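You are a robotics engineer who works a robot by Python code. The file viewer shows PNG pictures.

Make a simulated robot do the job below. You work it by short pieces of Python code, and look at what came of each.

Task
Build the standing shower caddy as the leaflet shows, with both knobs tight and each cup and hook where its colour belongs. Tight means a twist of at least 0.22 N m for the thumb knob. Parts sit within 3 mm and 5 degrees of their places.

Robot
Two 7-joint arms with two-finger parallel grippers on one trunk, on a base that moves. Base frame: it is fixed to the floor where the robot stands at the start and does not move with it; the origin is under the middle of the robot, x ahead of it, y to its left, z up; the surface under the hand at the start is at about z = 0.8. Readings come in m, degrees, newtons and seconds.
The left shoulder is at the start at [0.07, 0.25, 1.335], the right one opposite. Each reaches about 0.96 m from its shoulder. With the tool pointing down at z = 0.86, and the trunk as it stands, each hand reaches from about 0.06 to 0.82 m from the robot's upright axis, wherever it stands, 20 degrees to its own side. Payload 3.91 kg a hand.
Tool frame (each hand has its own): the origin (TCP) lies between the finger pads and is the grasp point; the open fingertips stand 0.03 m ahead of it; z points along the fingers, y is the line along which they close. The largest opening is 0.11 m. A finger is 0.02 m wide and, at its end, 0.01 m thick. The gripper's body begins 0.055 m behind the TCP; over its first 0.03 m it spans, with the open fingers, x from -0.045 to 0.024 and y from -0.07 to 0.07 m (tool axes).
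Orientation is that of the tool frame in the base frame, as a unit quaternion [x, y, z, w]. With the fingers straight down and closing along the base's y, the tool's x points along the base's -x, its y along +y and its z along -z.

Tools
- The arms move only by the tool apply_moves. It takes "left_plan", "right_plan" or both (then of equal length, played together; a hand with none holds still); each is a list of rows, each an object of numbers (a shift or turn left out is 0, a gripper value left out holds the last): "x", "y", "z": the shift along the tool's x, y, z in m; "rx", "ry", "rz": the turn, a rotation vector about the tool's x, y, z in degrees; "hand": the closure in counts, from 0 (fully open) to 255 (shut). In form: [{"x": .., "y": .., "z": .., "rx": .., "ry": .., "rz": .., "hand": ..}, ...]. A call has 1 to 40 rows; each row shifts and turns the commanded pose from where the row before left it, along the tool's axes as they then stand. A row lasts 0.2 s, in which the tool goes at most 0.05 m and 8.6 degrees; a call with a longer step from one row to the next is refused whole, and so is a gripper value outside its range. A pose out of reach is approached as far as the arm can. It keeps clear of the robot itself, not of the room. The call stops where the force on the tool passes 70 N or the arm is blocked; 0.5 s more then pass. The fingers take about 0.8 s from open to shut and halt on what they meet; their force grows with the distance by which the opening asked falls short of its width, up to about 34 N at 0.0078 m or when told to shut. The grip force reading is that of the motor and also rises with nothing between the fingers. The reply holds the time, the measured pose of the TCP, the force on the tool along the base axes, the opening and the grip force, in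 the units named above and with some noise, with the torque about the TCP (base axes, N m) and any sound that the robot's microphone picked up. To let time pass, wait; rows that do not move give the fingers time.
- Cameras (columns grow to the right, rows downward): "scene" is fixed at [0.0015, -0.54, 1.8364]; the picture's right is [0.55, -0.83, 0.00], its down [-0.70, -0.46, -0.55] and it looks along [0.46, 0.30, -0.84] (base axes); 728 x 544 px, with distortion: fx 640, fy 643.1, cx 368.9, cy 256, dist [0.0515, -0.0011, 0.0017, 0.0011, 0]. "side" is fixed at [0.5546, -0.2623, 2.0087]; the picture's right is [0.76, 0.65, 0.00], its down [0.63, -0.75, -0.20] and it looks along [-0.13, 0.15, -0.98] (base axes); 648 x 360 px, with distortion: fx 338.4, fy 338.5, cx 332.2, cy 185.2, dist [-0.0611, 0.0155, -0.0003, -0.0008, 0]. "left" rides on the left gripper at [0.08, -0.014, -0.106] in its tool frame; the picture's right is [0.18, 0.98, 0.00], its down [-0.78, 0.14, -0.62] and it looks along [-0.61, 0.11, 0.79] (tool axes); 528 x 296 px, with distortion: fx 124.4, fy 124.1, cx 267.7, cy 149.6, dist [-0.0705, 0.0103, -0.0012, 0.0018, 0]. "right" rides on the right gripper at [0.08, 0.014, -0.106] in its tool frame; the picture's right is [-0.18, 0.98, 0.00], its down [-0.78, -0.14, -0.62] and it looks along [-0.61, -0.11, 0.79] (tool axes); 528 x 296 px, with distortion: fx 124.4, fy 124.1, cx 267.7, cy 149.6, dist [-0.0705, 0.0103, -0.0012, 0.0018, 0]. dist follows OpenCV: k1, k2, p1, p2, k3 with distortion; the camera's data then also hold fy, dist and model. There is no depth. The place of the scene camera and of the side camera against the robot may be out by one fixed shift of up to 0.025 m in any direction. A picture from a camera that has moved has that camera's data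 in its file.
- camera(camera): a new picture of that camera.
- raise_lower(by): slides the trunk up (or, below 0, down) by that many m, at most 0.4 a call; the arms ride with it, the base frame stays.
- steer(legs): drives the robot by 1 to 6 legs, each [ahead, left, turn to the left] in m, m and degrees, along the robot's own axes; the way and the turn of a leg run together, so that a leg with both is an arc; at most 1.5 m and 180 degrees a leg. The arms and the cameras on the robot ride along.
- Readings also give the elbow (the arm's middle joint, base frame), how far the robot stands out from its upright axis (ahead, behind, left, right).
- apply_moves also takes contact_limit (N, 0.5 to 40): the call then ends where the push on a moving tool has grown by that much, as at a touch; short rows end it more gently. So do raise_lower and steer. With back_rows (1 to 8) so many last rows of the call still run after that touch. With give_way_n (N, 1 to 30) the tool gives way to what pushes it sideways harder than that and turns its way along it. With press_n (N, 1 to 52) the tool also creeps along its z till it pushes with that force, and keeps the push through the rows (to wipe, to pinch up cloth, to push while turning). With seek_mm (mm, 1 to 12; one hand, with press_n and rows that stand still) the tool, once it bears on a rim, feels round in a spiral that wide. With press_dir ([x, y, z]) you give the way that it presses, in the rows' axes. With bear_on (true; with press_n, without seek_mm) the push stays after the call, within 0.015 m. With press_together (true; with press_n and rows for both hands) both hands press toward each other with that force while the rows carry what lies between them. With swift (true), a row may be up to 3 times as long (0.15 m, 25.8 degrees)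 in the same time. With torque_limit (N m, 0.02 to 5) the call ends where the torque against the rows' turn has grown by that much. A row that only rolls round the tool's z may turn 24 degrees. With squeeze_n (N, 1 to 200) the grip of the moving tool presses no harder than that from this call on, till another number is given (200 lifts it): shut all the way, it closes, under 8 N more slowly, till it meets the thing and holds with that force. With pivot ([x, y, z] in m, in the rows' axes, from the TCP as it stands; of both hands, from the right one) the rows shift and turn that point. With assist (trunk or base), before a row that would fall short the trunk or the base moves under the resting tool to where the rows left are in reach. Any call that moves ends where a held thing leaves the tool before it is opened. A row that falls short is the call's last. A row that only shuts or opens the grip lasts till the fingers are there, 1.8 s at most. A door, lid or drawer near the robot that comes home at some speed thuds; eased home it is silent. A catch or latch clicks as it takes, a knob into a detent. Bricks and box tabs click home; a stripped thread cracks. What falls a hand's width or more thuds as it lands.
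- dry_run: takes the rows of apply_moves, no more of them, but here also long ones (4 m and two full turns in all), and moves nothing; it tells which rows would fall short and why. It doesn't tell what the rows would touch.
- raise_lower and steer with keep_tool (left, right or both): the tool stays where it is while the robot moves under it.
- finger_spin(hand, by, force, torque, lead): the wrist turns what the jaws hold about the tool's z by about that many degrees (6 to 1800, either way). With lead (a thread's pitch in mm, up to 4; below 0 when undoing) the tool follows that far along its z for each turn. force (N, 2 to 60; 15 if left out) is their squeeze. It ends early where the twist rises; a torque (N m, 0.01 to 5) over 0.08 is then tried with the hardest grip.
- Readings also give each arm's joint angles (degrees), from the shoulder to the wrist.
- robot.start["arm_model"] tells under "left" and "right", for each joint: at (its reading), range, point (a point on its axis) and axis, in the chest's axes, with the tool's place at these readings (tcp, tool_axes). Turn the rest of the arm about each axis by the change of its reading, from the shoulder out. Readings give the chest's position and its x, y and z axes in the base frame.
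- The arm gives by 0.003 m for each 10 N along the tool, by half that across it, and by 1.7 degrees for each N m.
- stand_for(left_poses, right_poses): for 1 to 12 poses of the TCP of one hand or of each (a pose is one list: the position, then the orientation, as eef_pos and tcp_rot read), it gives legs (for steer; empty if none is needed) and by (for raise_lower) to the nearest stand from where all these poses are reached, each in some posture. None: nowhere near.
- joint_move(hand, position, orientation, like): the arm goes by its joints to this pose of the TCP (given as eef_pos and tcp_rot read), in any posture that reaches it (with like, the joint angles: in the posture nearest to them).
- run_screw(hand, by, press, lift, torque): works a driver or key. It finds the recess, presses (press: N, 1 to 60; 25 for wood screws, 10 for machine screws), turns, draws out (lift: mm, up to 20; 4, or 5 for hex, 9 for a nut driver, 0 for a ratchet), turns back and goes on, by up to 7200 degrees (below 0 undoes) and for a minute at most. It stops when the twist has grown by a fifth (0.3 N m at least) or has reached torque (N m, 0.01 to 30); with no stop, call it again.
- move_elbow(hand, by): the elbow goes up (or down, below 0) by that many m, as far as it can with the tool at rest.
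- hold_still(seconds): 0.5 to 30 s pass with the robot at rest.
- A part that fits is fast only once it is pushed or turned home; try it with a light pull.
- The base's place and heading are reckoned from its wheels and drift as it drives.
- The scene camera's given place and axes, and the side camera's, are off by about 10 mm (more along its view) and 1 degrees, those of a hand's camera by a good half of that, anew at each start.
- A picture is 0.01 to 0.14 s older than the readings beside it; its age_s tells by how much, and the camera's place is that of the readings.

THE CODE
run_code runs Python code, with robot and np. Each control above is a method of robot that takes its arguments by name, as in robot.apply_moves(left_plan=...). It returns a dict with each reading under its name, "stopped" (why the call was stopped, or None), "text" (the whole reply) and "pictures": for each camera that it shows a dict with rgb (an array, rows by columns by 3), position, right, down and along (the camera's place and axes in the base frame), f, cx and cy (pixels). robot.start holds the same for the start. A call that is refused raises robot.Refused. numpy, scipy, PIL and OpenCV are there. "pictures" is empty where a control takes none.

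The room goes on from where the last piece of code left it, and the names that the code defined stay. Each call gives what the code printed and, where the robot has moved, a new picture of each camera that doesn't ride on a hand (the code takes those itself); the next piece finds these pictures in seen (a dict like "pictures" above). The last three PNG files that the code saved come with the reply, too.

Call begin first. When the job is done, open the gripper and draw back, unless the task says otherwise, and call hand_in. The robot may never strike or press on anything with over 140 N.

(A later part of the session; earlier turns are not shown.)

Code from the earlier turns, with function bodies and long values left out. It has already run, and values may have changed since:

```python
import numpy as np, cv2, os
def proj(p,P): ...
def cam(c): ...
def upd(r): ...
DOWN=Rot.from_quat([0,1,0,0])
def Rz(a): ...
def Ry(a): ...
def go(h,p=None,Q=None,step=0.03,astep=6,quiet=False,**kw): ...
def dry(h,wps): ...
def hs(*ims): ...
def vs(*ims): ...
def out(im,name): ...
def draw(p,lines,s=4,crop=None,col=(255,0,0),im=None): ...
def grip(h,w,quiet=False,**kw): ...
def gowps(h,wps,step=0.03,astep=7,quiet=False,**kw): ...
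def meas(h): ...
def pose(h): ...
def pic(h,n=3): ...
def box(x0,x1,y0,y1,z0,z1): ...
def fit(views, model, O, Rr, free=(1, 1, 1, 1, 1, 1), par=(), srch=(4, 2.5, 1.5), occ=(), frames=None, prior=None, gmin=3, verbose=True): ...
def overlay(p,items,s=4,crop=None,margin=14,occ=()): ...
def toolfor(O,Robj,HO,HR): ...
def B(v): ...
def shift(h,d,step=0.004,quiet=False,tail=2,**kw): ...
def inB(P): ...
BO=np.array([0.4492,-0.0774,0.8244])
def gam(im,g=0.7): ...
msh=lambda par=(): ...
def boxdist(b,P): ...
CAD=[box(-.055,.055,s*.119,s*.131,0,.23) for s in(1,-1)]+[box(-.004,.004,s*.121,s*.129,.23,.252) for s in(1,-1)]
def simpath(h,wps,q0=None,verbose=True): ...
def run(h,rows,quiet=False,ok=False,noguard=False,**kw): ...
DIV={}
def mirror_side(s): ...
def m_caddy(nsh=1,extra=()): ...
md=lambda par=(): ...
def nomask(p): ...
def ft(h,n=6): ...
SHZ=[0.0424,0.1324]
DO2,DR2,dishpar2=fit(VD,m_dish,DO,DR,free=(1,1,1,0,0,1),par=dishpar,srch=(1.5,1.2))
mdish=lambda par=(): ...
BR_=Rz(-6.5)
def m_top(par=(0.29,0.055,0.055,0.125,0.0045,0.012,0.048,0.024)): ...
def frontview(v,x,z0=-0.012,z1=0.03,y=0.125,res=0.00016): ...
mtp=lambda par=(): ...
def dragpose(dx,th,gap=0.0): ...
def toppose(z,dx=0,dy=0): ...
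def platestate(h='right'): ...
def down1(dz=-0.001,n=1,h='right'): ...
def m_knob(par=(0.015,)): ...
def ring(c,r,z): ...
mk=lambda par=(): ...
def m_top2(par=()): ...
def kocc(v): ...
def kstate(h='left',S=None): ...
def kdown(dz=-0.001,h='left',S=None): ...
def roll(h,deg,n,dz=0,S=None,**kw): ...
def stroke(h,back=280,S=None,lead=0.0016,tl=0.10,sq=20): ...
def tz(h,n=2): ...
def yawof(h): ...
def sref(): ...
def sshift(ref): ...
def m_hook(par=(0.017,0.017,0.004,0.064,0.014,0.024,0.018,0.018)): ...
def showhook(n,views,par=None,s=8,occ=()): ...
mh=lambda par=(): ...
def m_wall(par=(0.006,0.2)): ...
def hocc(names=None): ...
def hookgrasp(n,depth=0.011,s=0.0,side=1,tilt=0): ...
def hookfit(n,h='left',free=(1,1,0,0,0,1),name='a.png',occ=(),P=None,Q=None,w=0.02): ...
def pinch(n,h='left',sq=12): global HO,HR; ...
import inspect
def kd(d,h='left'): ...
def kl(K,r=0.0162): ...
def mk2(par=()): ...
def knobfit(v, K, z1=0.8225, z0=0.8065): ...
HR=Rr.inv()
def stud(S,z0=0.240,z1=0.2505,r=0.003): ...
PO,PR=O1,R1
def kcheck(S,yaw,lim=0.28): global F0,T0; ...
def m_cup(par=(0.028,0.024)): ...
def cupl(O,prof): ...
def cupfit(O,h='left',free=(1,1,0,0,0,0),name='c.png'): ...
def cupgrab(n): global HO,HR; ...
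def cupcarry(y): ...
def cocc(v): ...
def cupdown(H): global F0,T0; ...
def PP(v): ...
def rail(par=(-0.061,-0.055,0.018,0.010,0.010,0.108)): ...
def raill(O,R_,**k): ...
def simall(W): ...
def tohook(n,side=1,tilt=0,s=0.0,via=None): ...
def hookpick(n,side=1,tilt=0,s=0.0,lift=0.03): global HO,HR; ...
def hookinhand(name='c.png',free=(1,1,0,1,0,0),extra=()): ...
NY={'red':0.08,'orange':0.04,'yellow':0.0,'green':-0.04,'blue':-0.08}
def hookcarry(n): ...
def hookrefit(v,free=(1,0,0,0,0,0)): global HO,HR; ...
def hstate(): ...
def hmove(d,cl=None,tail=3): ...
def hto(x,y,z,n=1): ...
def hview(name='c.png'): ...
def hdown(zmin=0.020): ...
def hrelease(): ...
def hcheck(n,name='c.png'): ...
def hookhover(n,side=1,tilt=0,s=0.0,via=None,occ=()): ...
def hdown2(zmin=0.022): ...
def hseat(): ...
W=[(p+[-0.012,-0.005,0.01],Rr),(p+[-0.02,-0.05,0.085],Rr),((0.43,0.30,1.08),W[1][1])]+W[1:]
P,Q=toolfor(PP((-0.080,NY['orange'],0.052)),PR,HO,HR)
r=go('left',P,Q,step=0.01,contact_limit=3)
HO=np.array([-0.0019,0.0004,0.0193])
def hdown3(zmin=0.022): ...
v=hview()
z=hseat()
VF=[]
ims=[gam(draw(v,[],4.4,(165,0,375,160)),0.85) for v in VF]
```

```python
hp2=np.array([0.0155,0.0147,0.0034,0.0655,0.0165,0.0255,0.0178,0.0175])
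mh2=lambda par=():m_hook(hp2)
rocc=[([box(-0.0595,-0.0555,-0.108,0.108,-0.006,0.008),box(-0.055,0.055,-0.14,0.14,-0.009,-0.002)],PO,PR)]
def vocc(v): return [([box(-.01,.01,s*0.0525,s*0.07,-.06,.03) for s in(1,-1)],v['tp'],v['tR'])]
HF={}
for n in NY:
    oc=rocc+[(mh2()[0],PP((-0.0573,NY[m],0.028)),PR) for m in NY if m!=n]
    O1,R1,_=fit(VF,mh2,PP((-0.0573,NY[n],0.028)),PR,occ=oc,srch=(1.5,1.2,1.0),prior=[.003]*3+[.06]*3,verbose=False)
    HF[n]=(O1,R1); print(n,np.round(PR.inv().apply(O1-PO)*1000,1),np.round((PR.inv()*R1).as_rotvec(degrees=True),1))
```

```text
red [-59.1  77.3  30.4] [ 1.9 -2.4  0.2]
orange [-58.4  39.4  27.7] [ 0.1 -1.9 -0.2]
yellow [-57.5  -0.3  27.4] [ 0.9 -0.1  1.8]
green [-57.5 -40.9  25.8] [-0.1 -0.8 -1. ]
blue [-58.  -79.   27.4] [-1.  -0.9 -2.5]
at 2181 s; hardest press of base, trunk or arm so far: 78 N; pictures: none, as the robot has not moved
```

```python
VG=[]
for w in [(PP((-0.058,0.02,0.068)),PR*Rz(-90)*DOWN),(PP((-0.058,0.065,0.068)),PR*Rz(-90)*DOWN),(PP((-0.045,0.07,0.068)),PR*DOWN),(PP((-0.058,0.11,0.068)),PR*Rz(88)*DOWN),(PP((-0.058,-0.02,0.068)),PR*Rz(80)*DOWN),(PP((-0.045,-0.07,0.068)),PR*DOWN)]:
    go('left',*w,step=0.02,quiet=True); VG.append(nomask(pic('left')))
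for n in NY:
    oc=rocc+[(mh2()[0],PP((-0.0573,NY[m],0.028)),PR) for m in NY if m!=n]
    Vs=[v for v in VF+VG if 25<proj(v,PP((-0.0573,NY[n],0.028)))[1]<135 and abs(proj(v,PP((-0.0573,NY[n],0.028)))[0]-265)<45]
    O1,R1,_=fit(Vs,mh2,PP((-0.0573,NY[n],0.028)),PR,occ=oc,srch=(1.5,1.2,1.0),prior=[.003]*3+[.06]*3,verbose=False)
    HF[n]=(O1,R1); print(n,len(Vs),np.round(PR.inv().apply(O1-PO)*1000,1),np.round((PR.inv()*R1).as_rotvec(degrees=True),1))
ims=[gam(overlay(v,[(mh2(),PP((-0.0573,NY[n],0.028)),PR) for n in NY],5,(205,15,325,150)),0.85) for v in VG]
out(vs(hs(*ims[:3]),hs(*ims[3:])),'c.png')
grip('left',0.0,quiet=True,squeeze_n=15)
Q=PR*DOWN
def touch(P,Q,fm=3.5):
    go('left',np.array(P)+[0,0,0.03+0.014],Q,step=0.012,quiet=True)
    shift('left',[0,0,-0.009],step=0.003,quiet=True,contact_limit=fm,tail=1)
    r=shift('left',[0,0,-0.010],step=0.001,contact_limit=fm,quiet=True,tail=1)
    z=meas('left')[0][2]-0.03; shift('left',[0,0,0.016],quiet=True); return round((z-PO[2])*1000,1),bool(r['stopped'])
for n in ['blue','green','yellow','orange','red']:
    print(n,touch(PP((-0.0573,NY[n],0.028)),Q))
```

```text
red 4 [-58.2  79.4  28.5] [ 0.8 -2.3  0.7]
orange 6 [-58.7  39.6  28.4] [-0.4 -2.3 -1. ]
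yellow 3 [-57.5  -0.3  27.4] [ 0.9 -0.1  1.8]
green 5 [-58.1 -40.7  27.2] [-0.1 -1.  -0.8]
blue 2 [-59.7 -80.   31.2] [-0.1 -1.2 -1.5]
left t 2207.8 p [ 0.3839 -0.1514  1.1227] z [-0.004 -0.002 -1.   ] x [-0.993  0.116  0.004] F [0.4, 0.7, -0.6] T [0.03, 0.01, 0.0] w 0.0 g 25.8 stop: stopped in row 9 (left hand): the force on the tool changed by as much as was asked; the commanded pose now lies on the row's line, as far along as the tool got
blue (np.float64(28.3), True)
left t 2213.5 p [ 0.3897 -0.1105  1.1225] z [ 0.002  0.002 -1.   ] x [-0.994  0.106 -0.002] F [-0.9, -0.1, -0.2] T [0.01, -0.01, 0.0] w 0.0 g 26.8 stop: stopped in row 7 (left hand): the force on the tool changed by as much as was asked; the commanded pose now lies on the row's line, as far along as the tool got
green (np.float64(27.1), True)
left t 2219.7 p [ 0.3929 -0.0695  1.1213] z [ 0.004 -0.006 -1.   ] x [-0.993  0.114 -0.004] F [-0.3, -0.2, 0.2] T [0.02, 0.01, 0.0] w 0.0 g 26.6 stop: stopped in row 9 (left hand): the force on the tool changed by as much as was asked; the commanded pose now lies on the row's line, as far along as the tool got
yellow (np.float64(27.1), True)
left t 2226.0 p [ 0.3983 -0.0292  1.1227] z [ 0.     0.002 -1.   ] x [-0.993  0.114  0.   ] F [1.4, 0.4, 0.1] T [0.02, -0.02, -0.04] w 0.0 g 26.1 stop: stopped in row 9 (left hand): the force on the tool changed by as much as was asked; the commanded pose now lies on the row's line, as far along as the tool got
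orange (np.float64(27.9), True)
left t 2231.8 p [0.4015 0.0098 1.1225] z [-0.006 -0.006 -1.   ] x [-0.993  0.114  0.006] F [0.6, -0.8, 0.1] T [-0.03, -0.01, 0.01] w 0.0 g 26.2 stop: stopped in row 8 (left hand): the force on the tool changed by as much as was asked; the commanded pose now lies on the row's line, as far along as the tool got
red (np.float64(27.5), True)
at 2233 s; hardest press of base, trunk or arm so far: 78 N; pictures: scene, side, c.png
```

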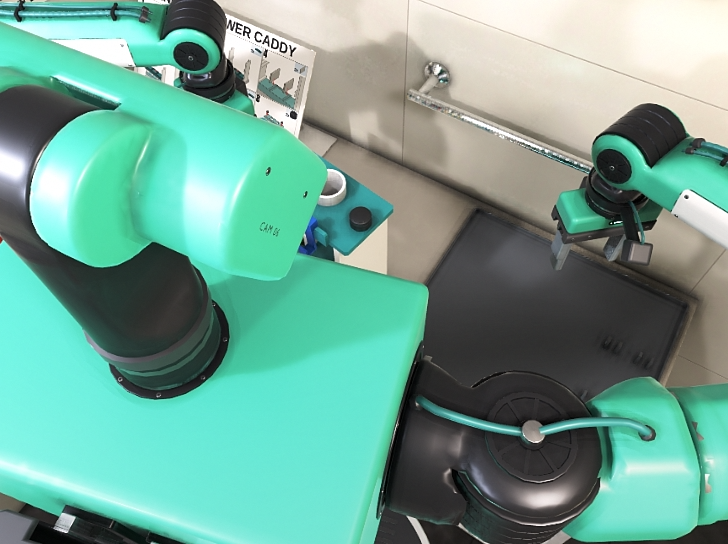

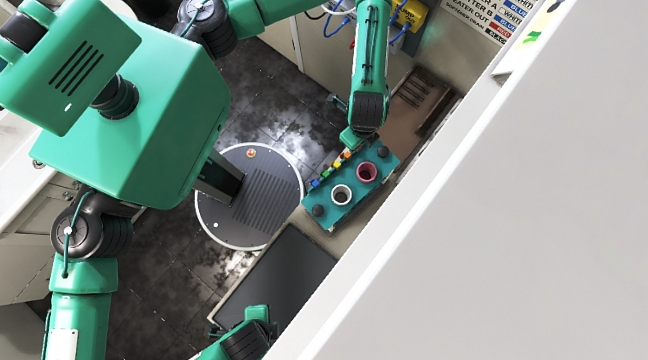

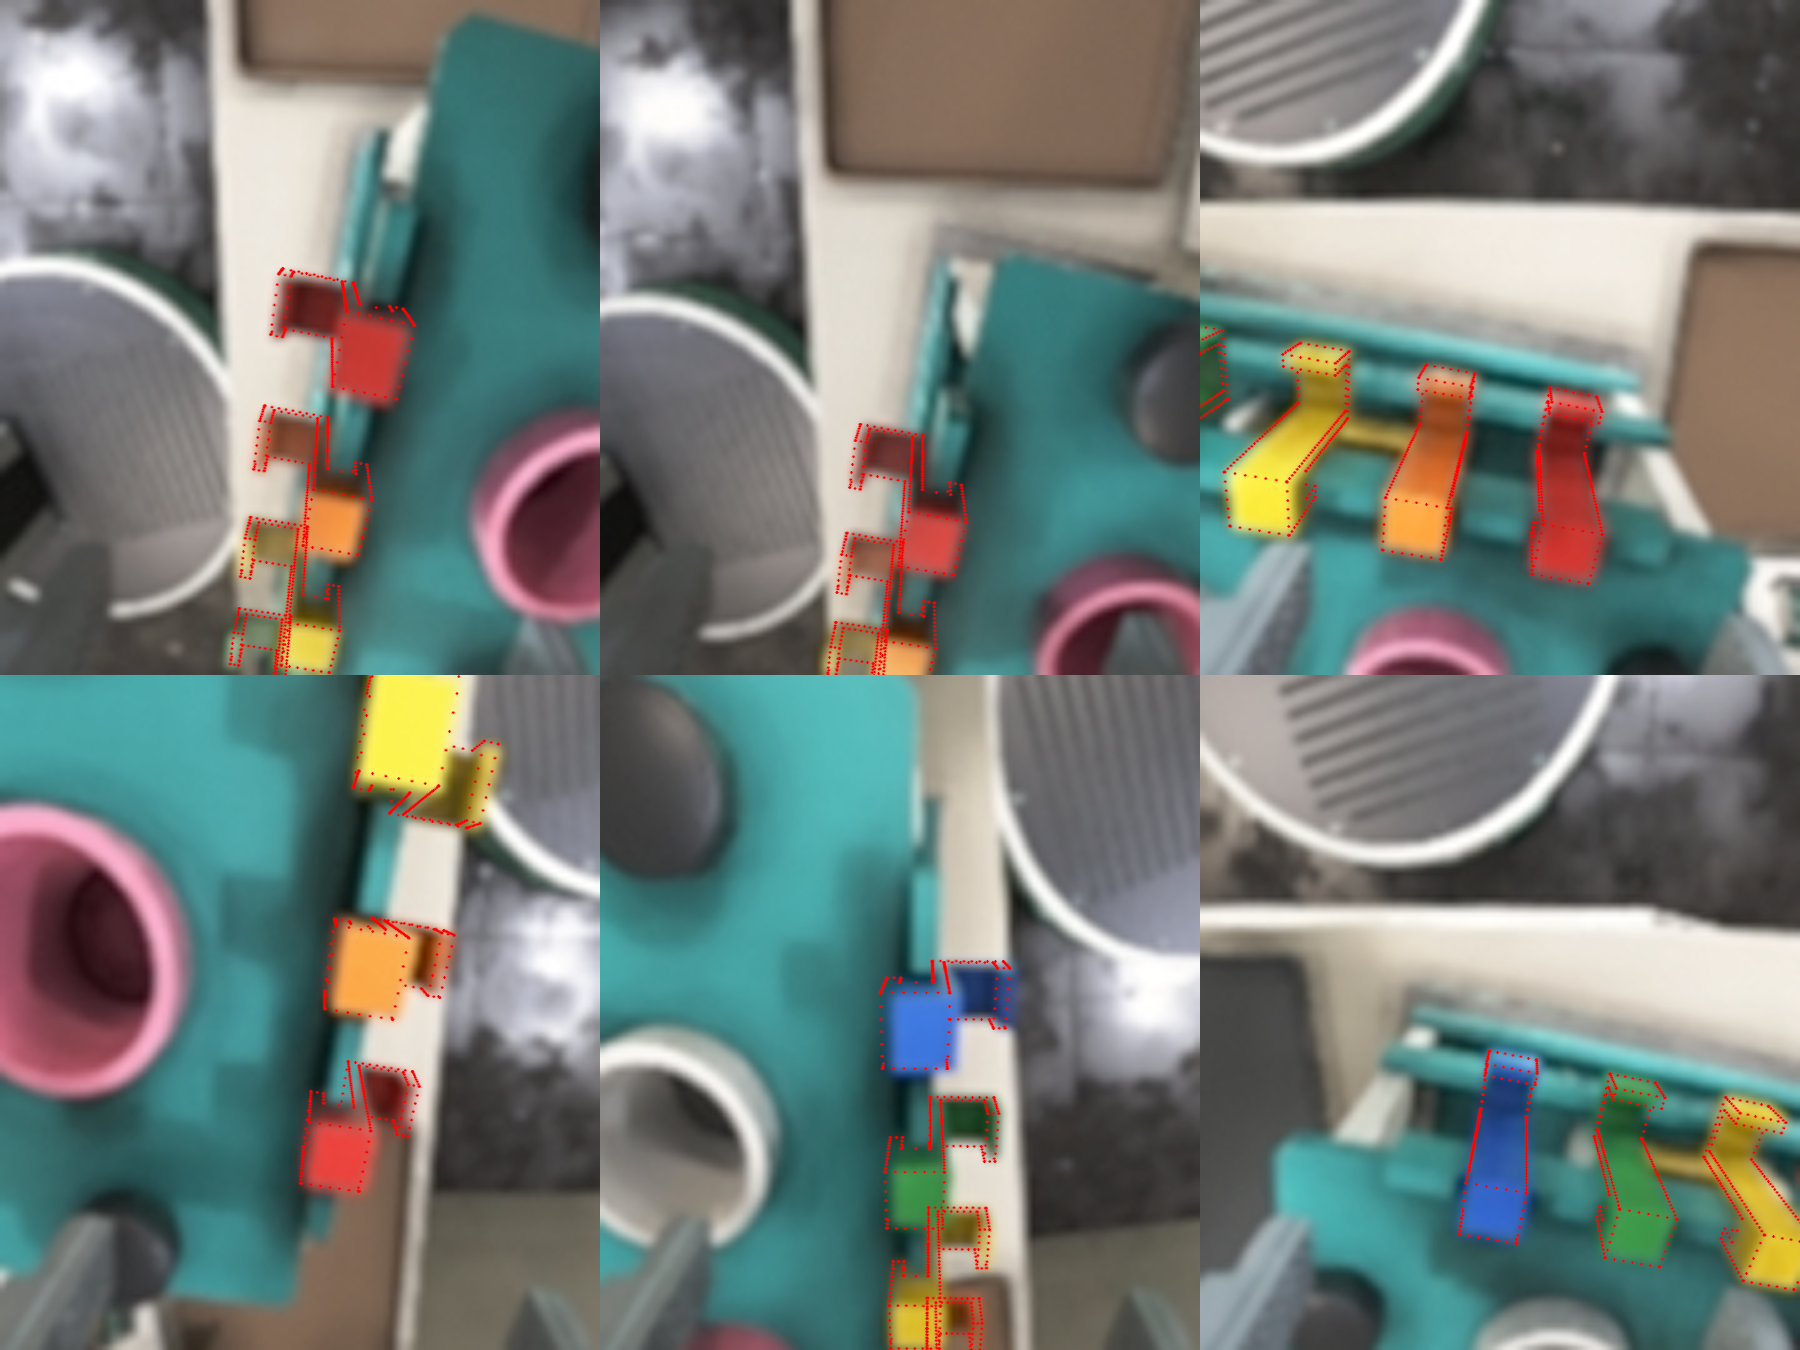

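```python
import io,contextlib
with contextlib.redirect_stdout(io.StringIO()):
    res={}
    for nm,P in (('knobL',PP((0,0.1245,0.020))),('plateL',PP((-0.035,0.115,0.0))),('knobR',PP((0,-0.1245,0.020))),('plateR',PP((-0.035,-0.115,0.0)))):
        p,_=pose('left'); go('left',np.r_[p[:2],PO[2]+0.075],Q,quiet=True); go('left',np.r_[P[:2],PO[2]+0.075],Q,quiet=True)
        res[nm]=touch(P,Q) if nm[0]=='k' else touch(P+PR.apply([0.072,0,0]),Q)
print(res)
p,_=pose('left')
gowps('left',[(np.r_[p[:2],1.16],Q),((0.42,0.21,1.16),Q)],step=0.025)
grip('left',0.11,quiet=True,squeeze_n=200)
QR=BR_*Ry(-20)*DOWN
WR_=[((0.40,-0.38,1.13),BR_*DOWN),(B((-0.15,-0.16,0.22)),QR),(B((-0.14,-0.03,0.17)),QR),(B((-0.14,0.0,0.10)),QR)]
simpath('right',WR_)
dry('right',WR_)
```

```text
{'knobL': (np.float64(19.1), True), 'plateL': (np.float64(-1.1), True), 'knobR': (np.float64(19.1), True), 'plateR': (np.float64(-0.7), True)}
left t 2271.1 p [0.4222 0.2107 1.1592] z [-0.002 -0.008 -1.   ] x [-0.994  0.11   0.002] F [-0.7, -0.7, -0.7] T [-0.02, -0.02, 0.04] w 0.0 g 26.6 stop: None
[ 89.  49. -93. 141.  87. -88. 116.] elbow [ 0.51 -0.73  1.33] wrist [ 0.4  -0.38  1.32] m 3 e 0.0 clear 0.175 0.189
[  81.    1. -106.  131.   64. -102.  156.] elbow [ 0.53 -0.41  1.27] wrist [ 0.22 -0.21  1.22] m 2 e 0.0 clear 0.082 0.172
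[  78.  -10. -107.  106.   62.  -95.  144.] elbow [ 0.49 -0.35  1.25] wrist [ 0.24 -0.08  1.17] m 13 e 0.0 clear 0.061 0.173
[  72.  -14. -113.   95.   58.  -89.  140.] elbow [ 0.47 -0.33  1.21] wrist [ 0.25 -0.05  1.1 ] m 9 e 0.0 clear 0.011 0.178
every row is in reach
at 2272 s; hardest press of base, trunk or arm so far: 78 N; pictures: scene, side
```

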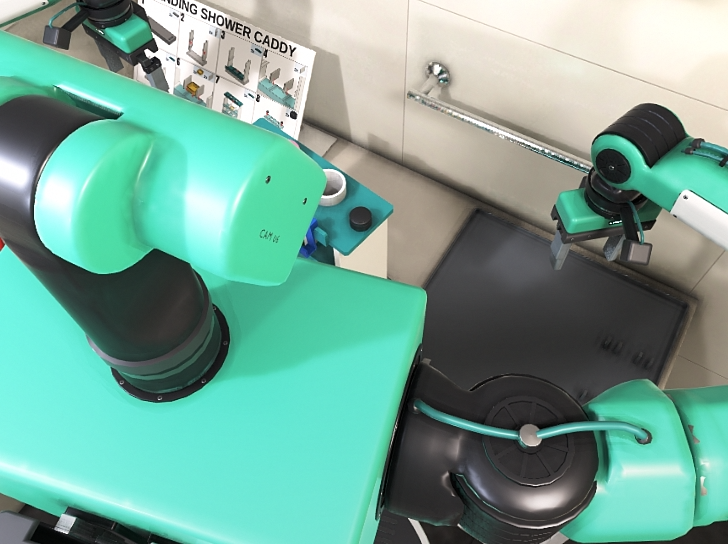

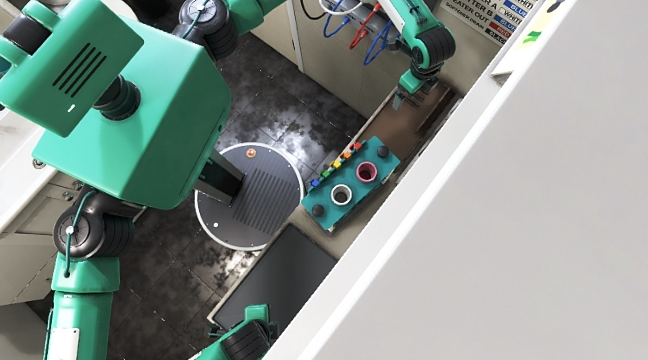

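```python
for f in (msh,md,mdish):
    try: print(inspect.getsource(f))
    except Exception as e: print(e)
QD=Rz(-55)*Ry(-12)*DOWN
W=[((0.36,0.19,1.10),QD),((0.315,0.14,1.02),QD),((0.305,0.10,0.96),QD)]
simall(W)
for P,Q_ in W:
    pts=np.array([P+Q_.apply([x,y,z]) for x,y,z in [(sx,sy,sz) for sx in(-0.045,0.024) for sy in(-0.08,0.08) for sz in (-0.055,-0.12)]+[(0,s*0.065,0.03) for s in(1,-1)]+[(0.105,0,-0.106)]])
    Cb=BR_.inv().apply(pts-BO); print('gap',round(min(boxdist(b,Cb).min() for b in CAD+[box(-0.086,-0.05,-0.09,0.09,0.2,0.27)]),3),'cam',pts[-1].round(3))
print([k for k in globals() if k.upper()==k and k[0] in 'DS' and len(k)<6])
```

```text
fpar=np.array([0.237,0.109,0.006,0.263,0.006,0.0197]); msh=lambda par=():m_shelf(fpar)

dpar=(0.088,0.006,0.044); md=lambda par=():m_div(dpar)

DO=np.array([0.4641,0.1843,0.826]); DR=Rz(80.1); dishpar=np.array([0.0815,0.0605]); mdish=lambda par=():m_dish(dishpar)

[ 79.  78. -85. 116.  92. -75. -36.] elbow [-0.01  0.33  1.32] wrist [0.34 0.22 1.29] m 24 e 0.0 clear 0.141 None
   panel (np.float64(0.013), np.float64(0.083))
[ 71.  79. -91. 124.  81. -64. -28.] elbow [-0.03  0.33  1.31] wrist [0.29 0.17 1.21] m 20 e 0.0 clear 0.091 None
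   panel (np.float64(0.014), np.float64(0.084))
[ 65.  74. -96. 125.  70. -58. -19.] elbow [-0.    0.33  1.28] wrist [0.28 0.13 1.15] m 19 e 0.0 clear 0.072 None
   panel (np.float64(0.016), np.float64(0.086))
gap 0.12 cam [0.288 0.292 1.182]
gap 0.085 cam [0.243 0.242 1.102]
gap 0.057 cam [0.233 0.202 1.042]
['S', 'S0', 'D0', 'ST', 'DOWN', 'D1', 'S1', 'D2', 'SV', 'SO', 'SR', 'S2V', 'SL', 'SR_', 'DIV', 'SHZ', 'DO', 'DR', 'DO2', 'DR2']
at 2272 s; hardest press of base, trunk or arm so far: 78 N; pictures: none, as the robot has not moved
```

```python
print(DIV,DO2,inB(DO2))
QD=Rz(-60)*Ry(-8)*DOWN
W=[((0.38,0.19,1.10),QD),((0.33,0.135,1.02),QD),((0.322,0.105,0.975),QD)]
simall(W)
for P,Q_ in W:
    pts=np.array([P+Q_.apply([x,y,z]) for x,y,z in [(sx,sy,sz) for sx in(-0.045,0.024) for sy in np.linspace(-0.08,0.08,9) for sz in (-0.055,-0.08,-0.12)]+[(0,s*0.065,0.03) for s in(1,-1)]+[(0.105,0,-0.106)]])
    Cb=BR_.inv().apply(pts-BO); g=min(boxdist(b,Cb).min() for b in CAD+[box(-0.086,-0.05,-0.09,0.09,0.2,0.27)]); print('gap',round(g,3),'cam',pts[-1].round(3)); assert g>0.03
VD=[]
for w in W:
    r=go('left',*w,step=0.015,contact_limit=4,quiet=True); assert not r['stopped']; VD.append(nomask(pic('left')))
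out(vs(gam(draw(VD[1],[],3),0.75),gam(draw(VD[2],[],3),0.75)),'c.png')
```

```text
{'a': (array([0.3556, 0.1396, 0.8503]), Rotation.from_matrix(array([[-0.1365, -0.9906,  0.    ],
                            [ 0.9906, -0.1365,  0.    ],
                            [ 0.    ,  0.    ,  1.    ]])), array([0.0897, 0.0053, 0.047 ])), 'b': (array([0.4717, 0.1084, 0.85  ]), Rotation.from_matrix(array([[-0.9988, -0.0491,  0.    ],
                            [ 0.0491, -0.9988,  0.    ],
                            [ 0.    ,  0.    ,  1.    ]])), array([0.089 , 0.0064, 0.0419])), 'c': (array([0.4933, 0.2978, 0.8492]), Rotation.from_matrix(array([[ 0.0003, -1.    ,  0.    ],
                            [ 1.    ,  0.0003,  0.    ],
                            [ 0.    ,  0.    ,  1.    ]])), array([0.0878, 0.0058, 0.0426])), 'd': (array([0.3717, 0.448 , 0.8502]), Rotation.from_matrix(array([[ 0.9988,  0.0498,  0.    ],
                            [-0.0498,  0.9988, -0.    ],
                            [-0.    ,  0.    ,  1.    ]])), array([0.0886, 0.0069, 0.0418]))} [0.464  0.1843 0.8262] [-0.0158  0.2604  0.0019]
[ 80.  73. -86. 113.  90. -80. -39.] elbow [0.02 0.33 1.32] wrist [0.37 0.21 1.29] m 23 e 0.0 clear 0.132 None
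   panel (np.float64(0.013), np.float64(0.083))
[ 72.  75. -91. 122.  79. -70. -29.] elbow [0.   0.33 1.3 ] wrist [0.32 0.16 1.21] m 22 e 0.0 clear 0.07 None
   panel (np.float64(0.014), np.float64(0.084))
[ 67.  71. -94. 123.  72. -65. -23.] elbow [0.02 0.33 1.28] wrist [0.31 0.13 1.16] m 21 e 0.0 clear 0.051 None
   panel (np.float64(0.016), np.float64(0.086))
gap 0.108 cam [0.321 0.293 1.19 ]
gap 0.053 cam [0.271 0.238 1.11 ]
gap 0.035 cam [0.263 0.208 1.065]
at 2284 s; hardest press of base, trunk or arm so far: 78 N; pictures: scene, side, c.png
```

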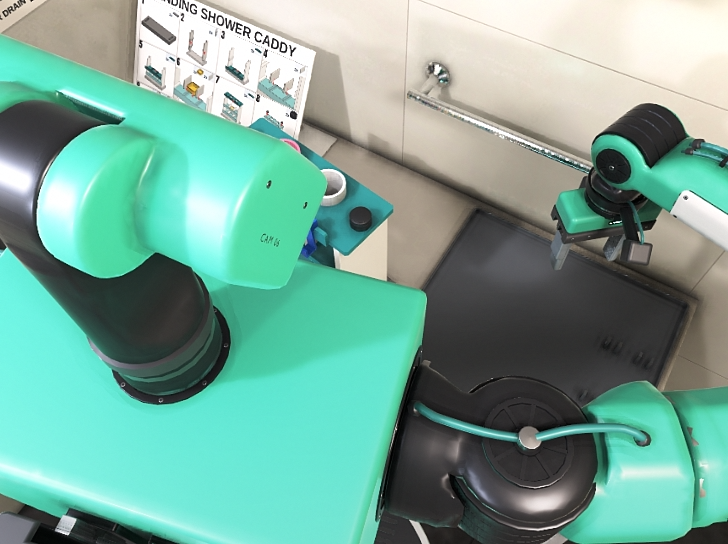

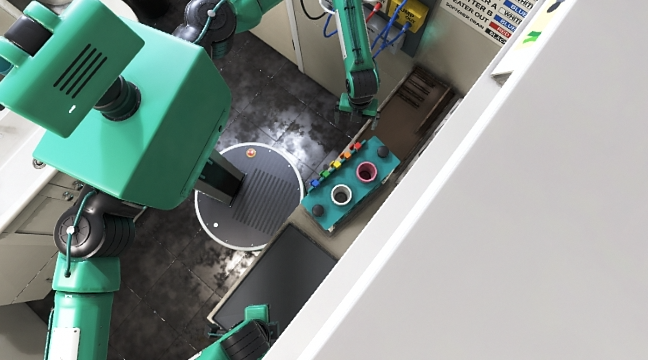

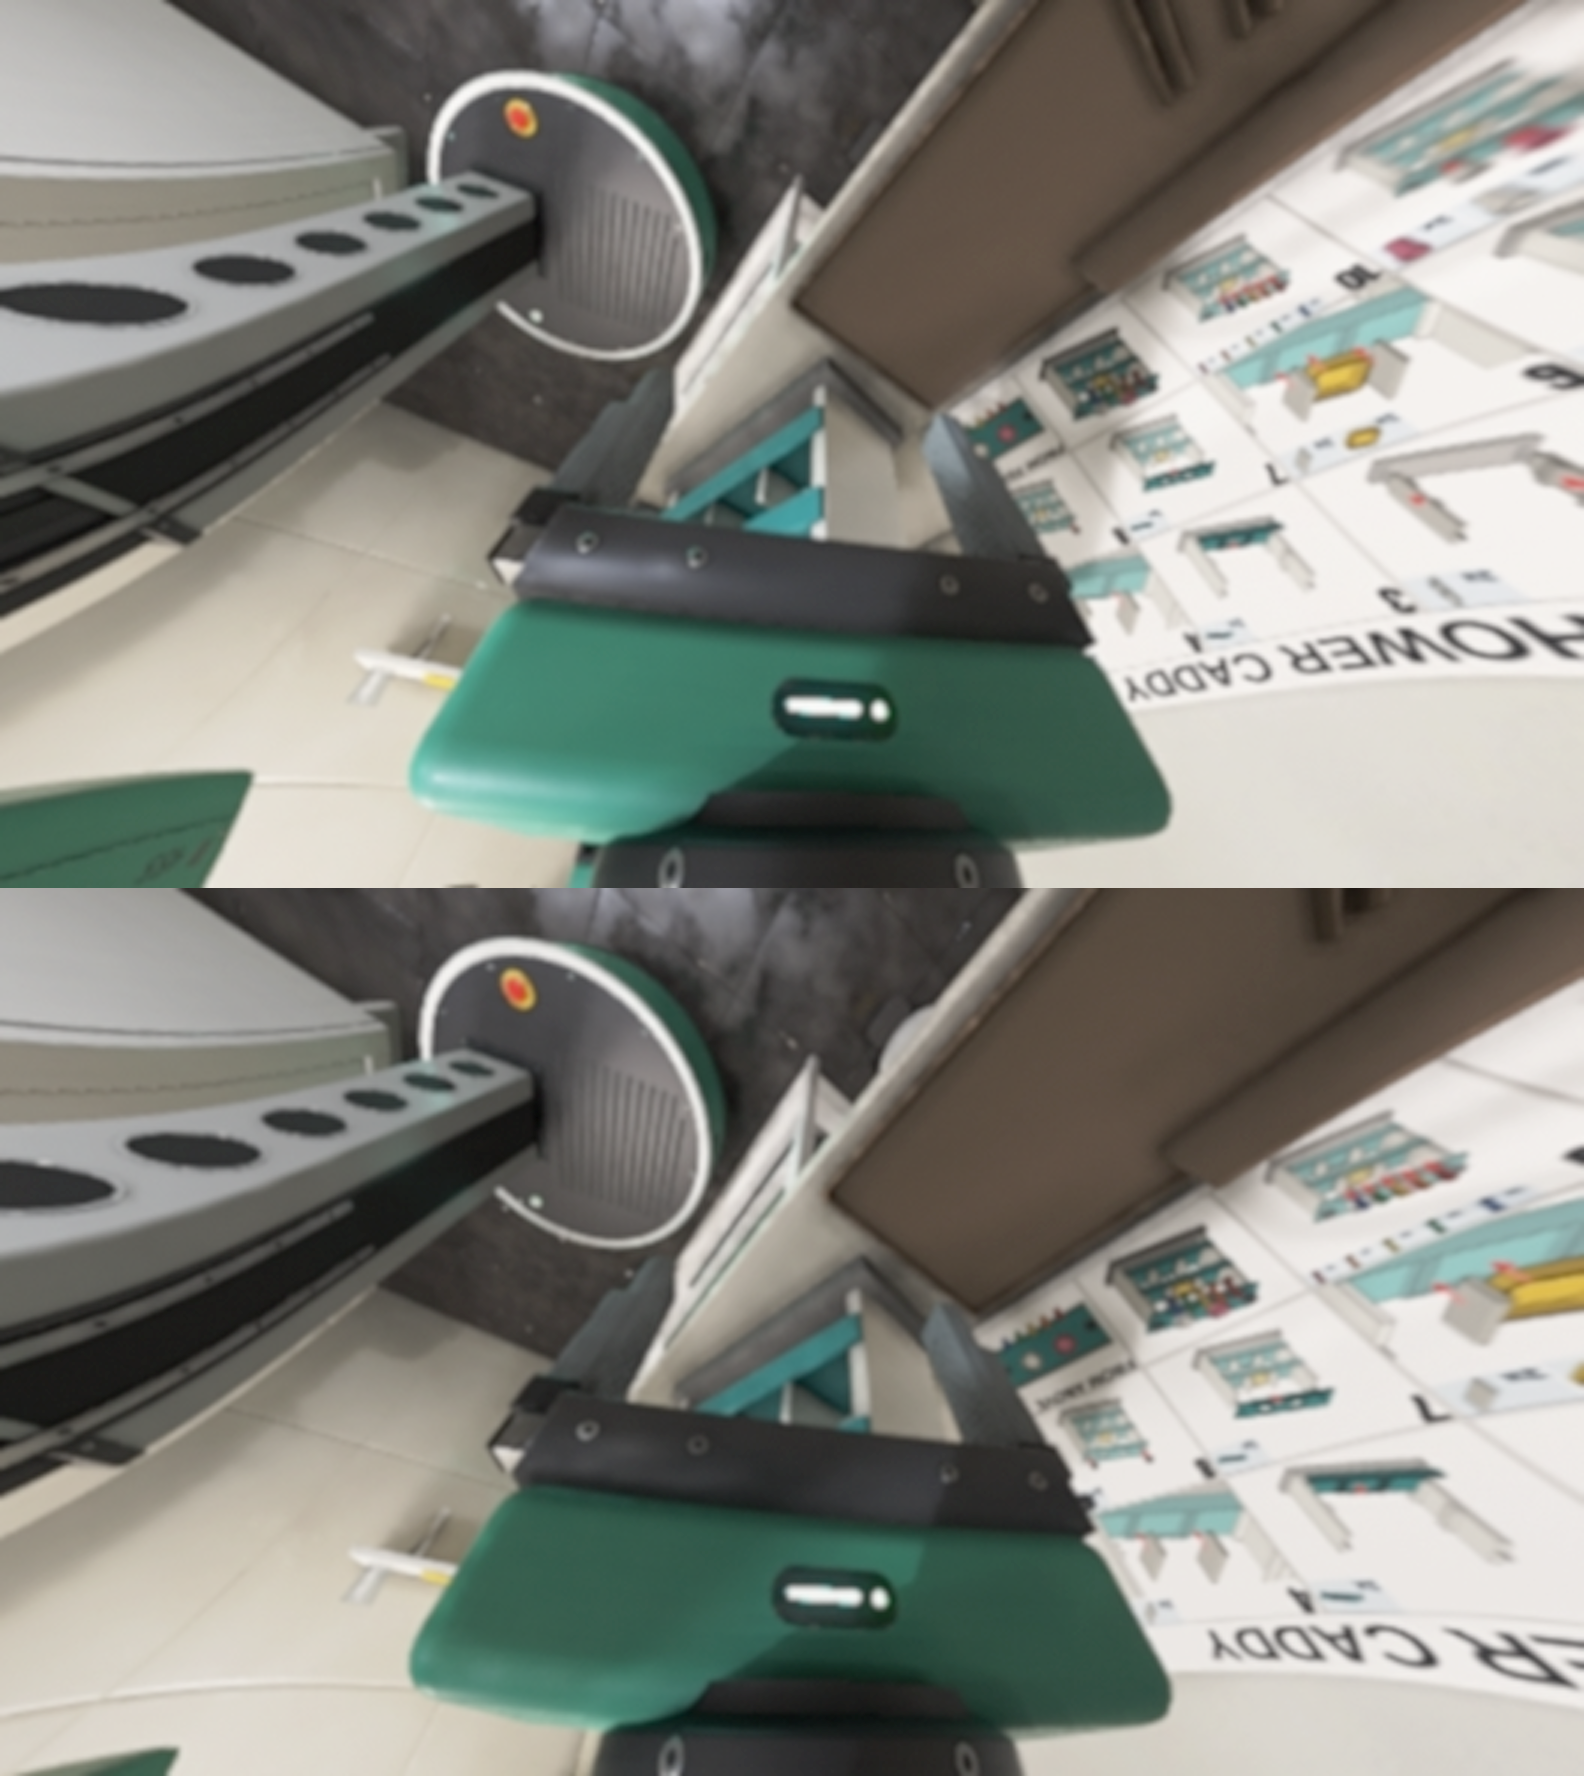

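```python
go('left',*W[1],step=0.015,contact_limit=4,quiet=True)
QE=BR_*Ry(-8)*DOWN
WE=[((0.335,0.12,1.13),Rz(-35)*DOWN),(B((-0.105,0.06,0.31)),QE),(B((-0.105,0.0,0.30)),QE)]
simall(WE)
gowps('left',WE[:2],step=0.02,quiet=True); VE=[nomask(pic('left'))]
go('left',*WE[2],step=0.015,quiet=True); VE.append(nomask(pic('left')))
cr=(180,20,350,150)
out(vs(hs(*[gam(draw(v,[],5.4,cr),0.7) for v in VE]),hs(*[gam(overlay(v,[(m_caddy(2),BO,BR_)],5.4,cr),0.7) for v in VE])),'c.png')
top=[([box(-0.061,0.055,-0.145,0.145,-0.01,0)],PO,PR)]+[(mh2()[0],PP((-0.0573,NY[m],0.028)),PR) for m in NY]
sides=[([b for s in(1,-1) for b in mirror_side(s)[0]],BO,BR_)]
for k,z in enumerate(SHZ):
    oth=[(msh()[0],B((-0.055,0,SHZ[1])),BR_)] if k==0 else []
    O1,R1,_=fit(VE+[VD[1],VD[2]],msh,B((-0.055,0,z)),BR_,free=(1,1,0,0,0,1),occ=top+sides+oth,srch=(1.5,1.2,1.0),verbose=False); print('shelf',k,np.round((inB(O1)-[-0.055,0,z])*1000,1),np.round((BR_.inv()*R1).as_rotvec(degrees=True),2))
```

```text
[ 82.  71. -83. 127.  87. -91.   3.] elbow [0.03 0.33 1.32] wrist [0.34 0.12 1.32] m 17 e 0.0 clear 0.075 None
   panel (np.float64(0.014), np.float64(0.084))
[ 81.  57. -83. 135.  80. -89.  54.] elbow [0.13 0.31 1.3 ] wrist [ 0.33 -0.    1.32] m 9 e 0.0 clear 0.12 None
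   panel (np.float64(0.034), np.float64(0.104))
[ 81.  47. -84. 138.  78. -91.  66.] elbow [0.19 0.28 1.29] wrist [ 0.32 -0.06  1.31] m 6 e 0.0 clear 0.11 0.335
   panel (np.float64(0.061), np.float64(0.131))
shelf 0 [-1.1  1.7 -0. ] [ 0.    0.   -0.12]
shelf 1 [-0.8 -0.5 -0. ] [ 0.    0.   -0.14]
at 2292 s; hardest press of base, trunk or arm so far: 78 N; pictures: scene, side, c.png
```

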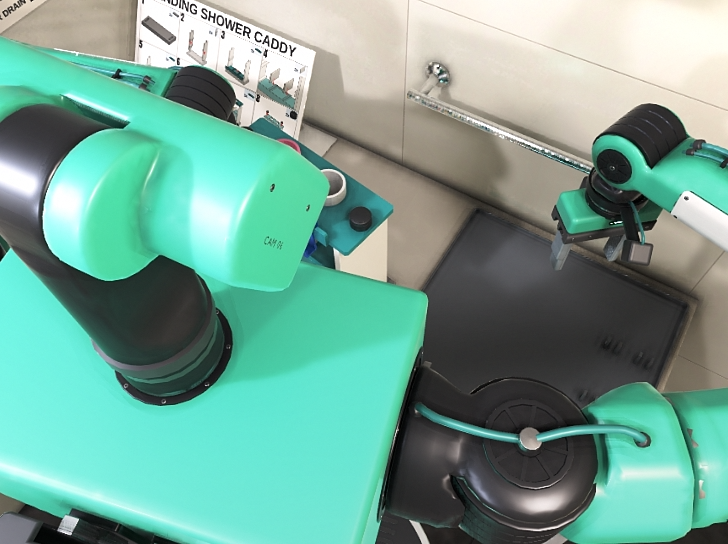

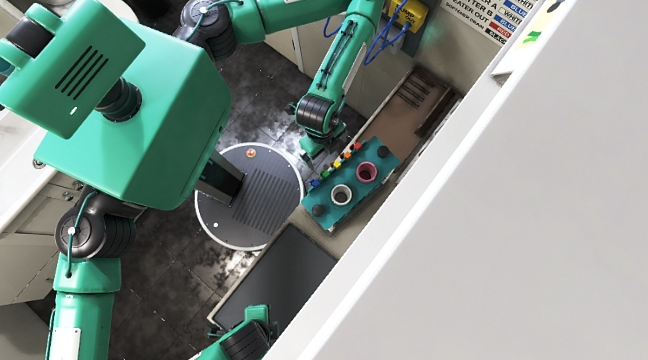

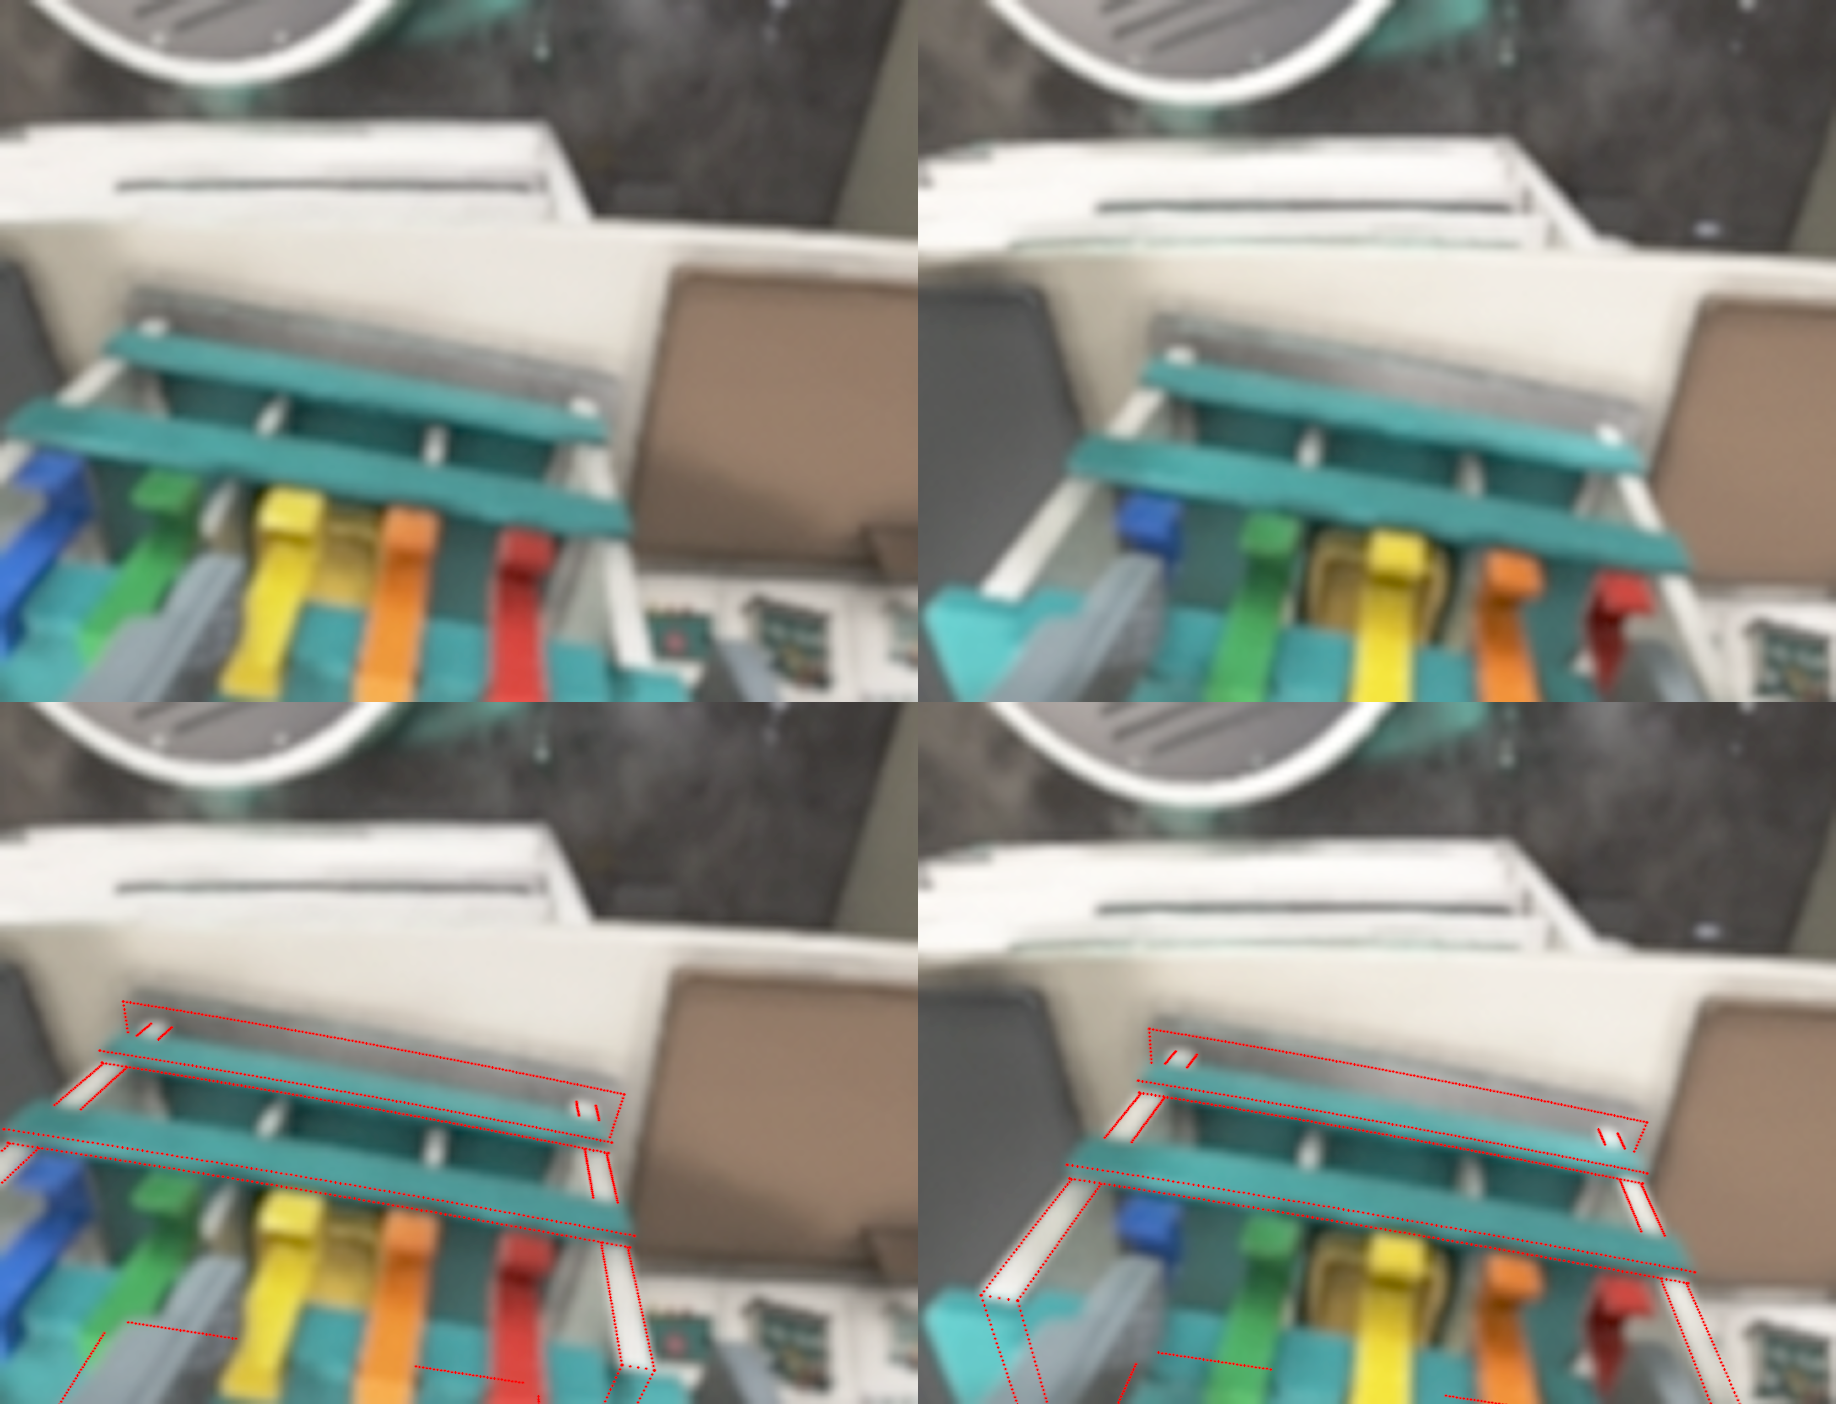

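```python
W=[(B((-0.105,0.03,0.35)),QE),((0.40,0.22,1.17),DOWN),((0.46,0.24,1.08),DOWN)]
simall(W)
gowps('left',W,step=0.025)
run('left',[{'hand':0}],quiet=True); run('right',[{'hand':0}],quiet=True)
r=upd(robot.hold_still(seconds=3))
v=nomask(pic('left')); s=cam('side')
a=cv2.resize(s['rgb'][125:245,285:420],None,fx=6,fy=6,interpolation=cv2.INTER_CUBIC)
b=gam(draw(v,[],6,(90,40,260,160)),0.8)
out(hs(a,b),'c.png'); out(gam(draw(v,[],3),0.85),'d.png')
print(r['text'])
```

```text
[ 87.  52. -81. 137.  87. -92.  60.] elbow [0.16 0.3  1.32] wrist [ 0.32 -0.03  1.36] m 6 e 0.0 clear 0.119 0.341
   panel (np.float64(0.045), np.float64(0.115))
[ 86.  69. -81. 107.  90. -95.  20.] elbow [0.05 0.33 1.32] wrist [0.4  0.22 1.36] m 9 e 0.0 clear 0.152 None
   panel (np.float64(0.016), np.float64(0.086))
[ 79.  61. -85.  94.  85. -86.  15.] elbow [0.1  0.32 1.3 ] wrist [0.46 0.24 1.27] m 21 e 0.0 clear 0.15 None
   panel (np.float64(0.026), np.float64(0.096))
left t 2297.7 p [0.4591 0.2391 1.0813] z [ 0.    -0.002 -1.   ] x [-1.    -0.002  0.   ] F [-0.2, 0.1, -0.3] T [-0.01, 0.02, 0.01] w 0.11 g 0.1 stop: None
t: 2301.9
left_eef_pos: [0.459, 0.2391, 1.0816]
left_tcp_rot: [-0.001, 1.0, 0.0, 0.0]
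left_wrist_force: [0.3, 0.1, 1.0]
left_mean force: [0.01, -0.09, 0.0]
left_ft_torque: [-0.01, 0.01, 0.0]
left_width: 0.11
left_gripper_force: 0.1
left_joint angles: [81.0, 62.0, -86.3, 95.7, 85.2, -86.0, 16.2]
left_elbow: [0.0958, 0.3198, 1.3023]
right_eef_pos: [0.5298, -0.4994, 1.1324]
right_tcp_rot: [-0.383, 0.924, 0.002, -0.004]
right_wrist_force: [-0.5, -0.5, -0.5]
right_mean force: [-0.24, 0.14, -0.09]
right_ft_torque: [-0.02, -0.02, 0.0]
right_width: 0.1099
right_gripper_force: 0.0
right_joint angles: [91.3, 70.7, -92.9, 128.2, 89.6, -88.5, 30.0]
right_elbow: [0.4148, -0.8543, 1.3341]
trunk travel left (down, up): [-0.766, 0.174]
robot x, y, heading: [0.0159, -0.3258, 17.3]
stands out: [0.649, 0.29, 0.667, 0.693]
chest position: [0.0184, -0.3251, 1.3314]
chest axes: [[0.9534, 0.3016, -0.0033], [-0.3016, 0.9534, -0.0001], [0.0031, 0.0011, 1.0]]
hardest press of base, trunk or arm so far: 78 N
stops so far: 2
at 2302 s; hardest press of base, trunk or arm so far: 78 N; pictures: scene, side, c.png, d.png
```

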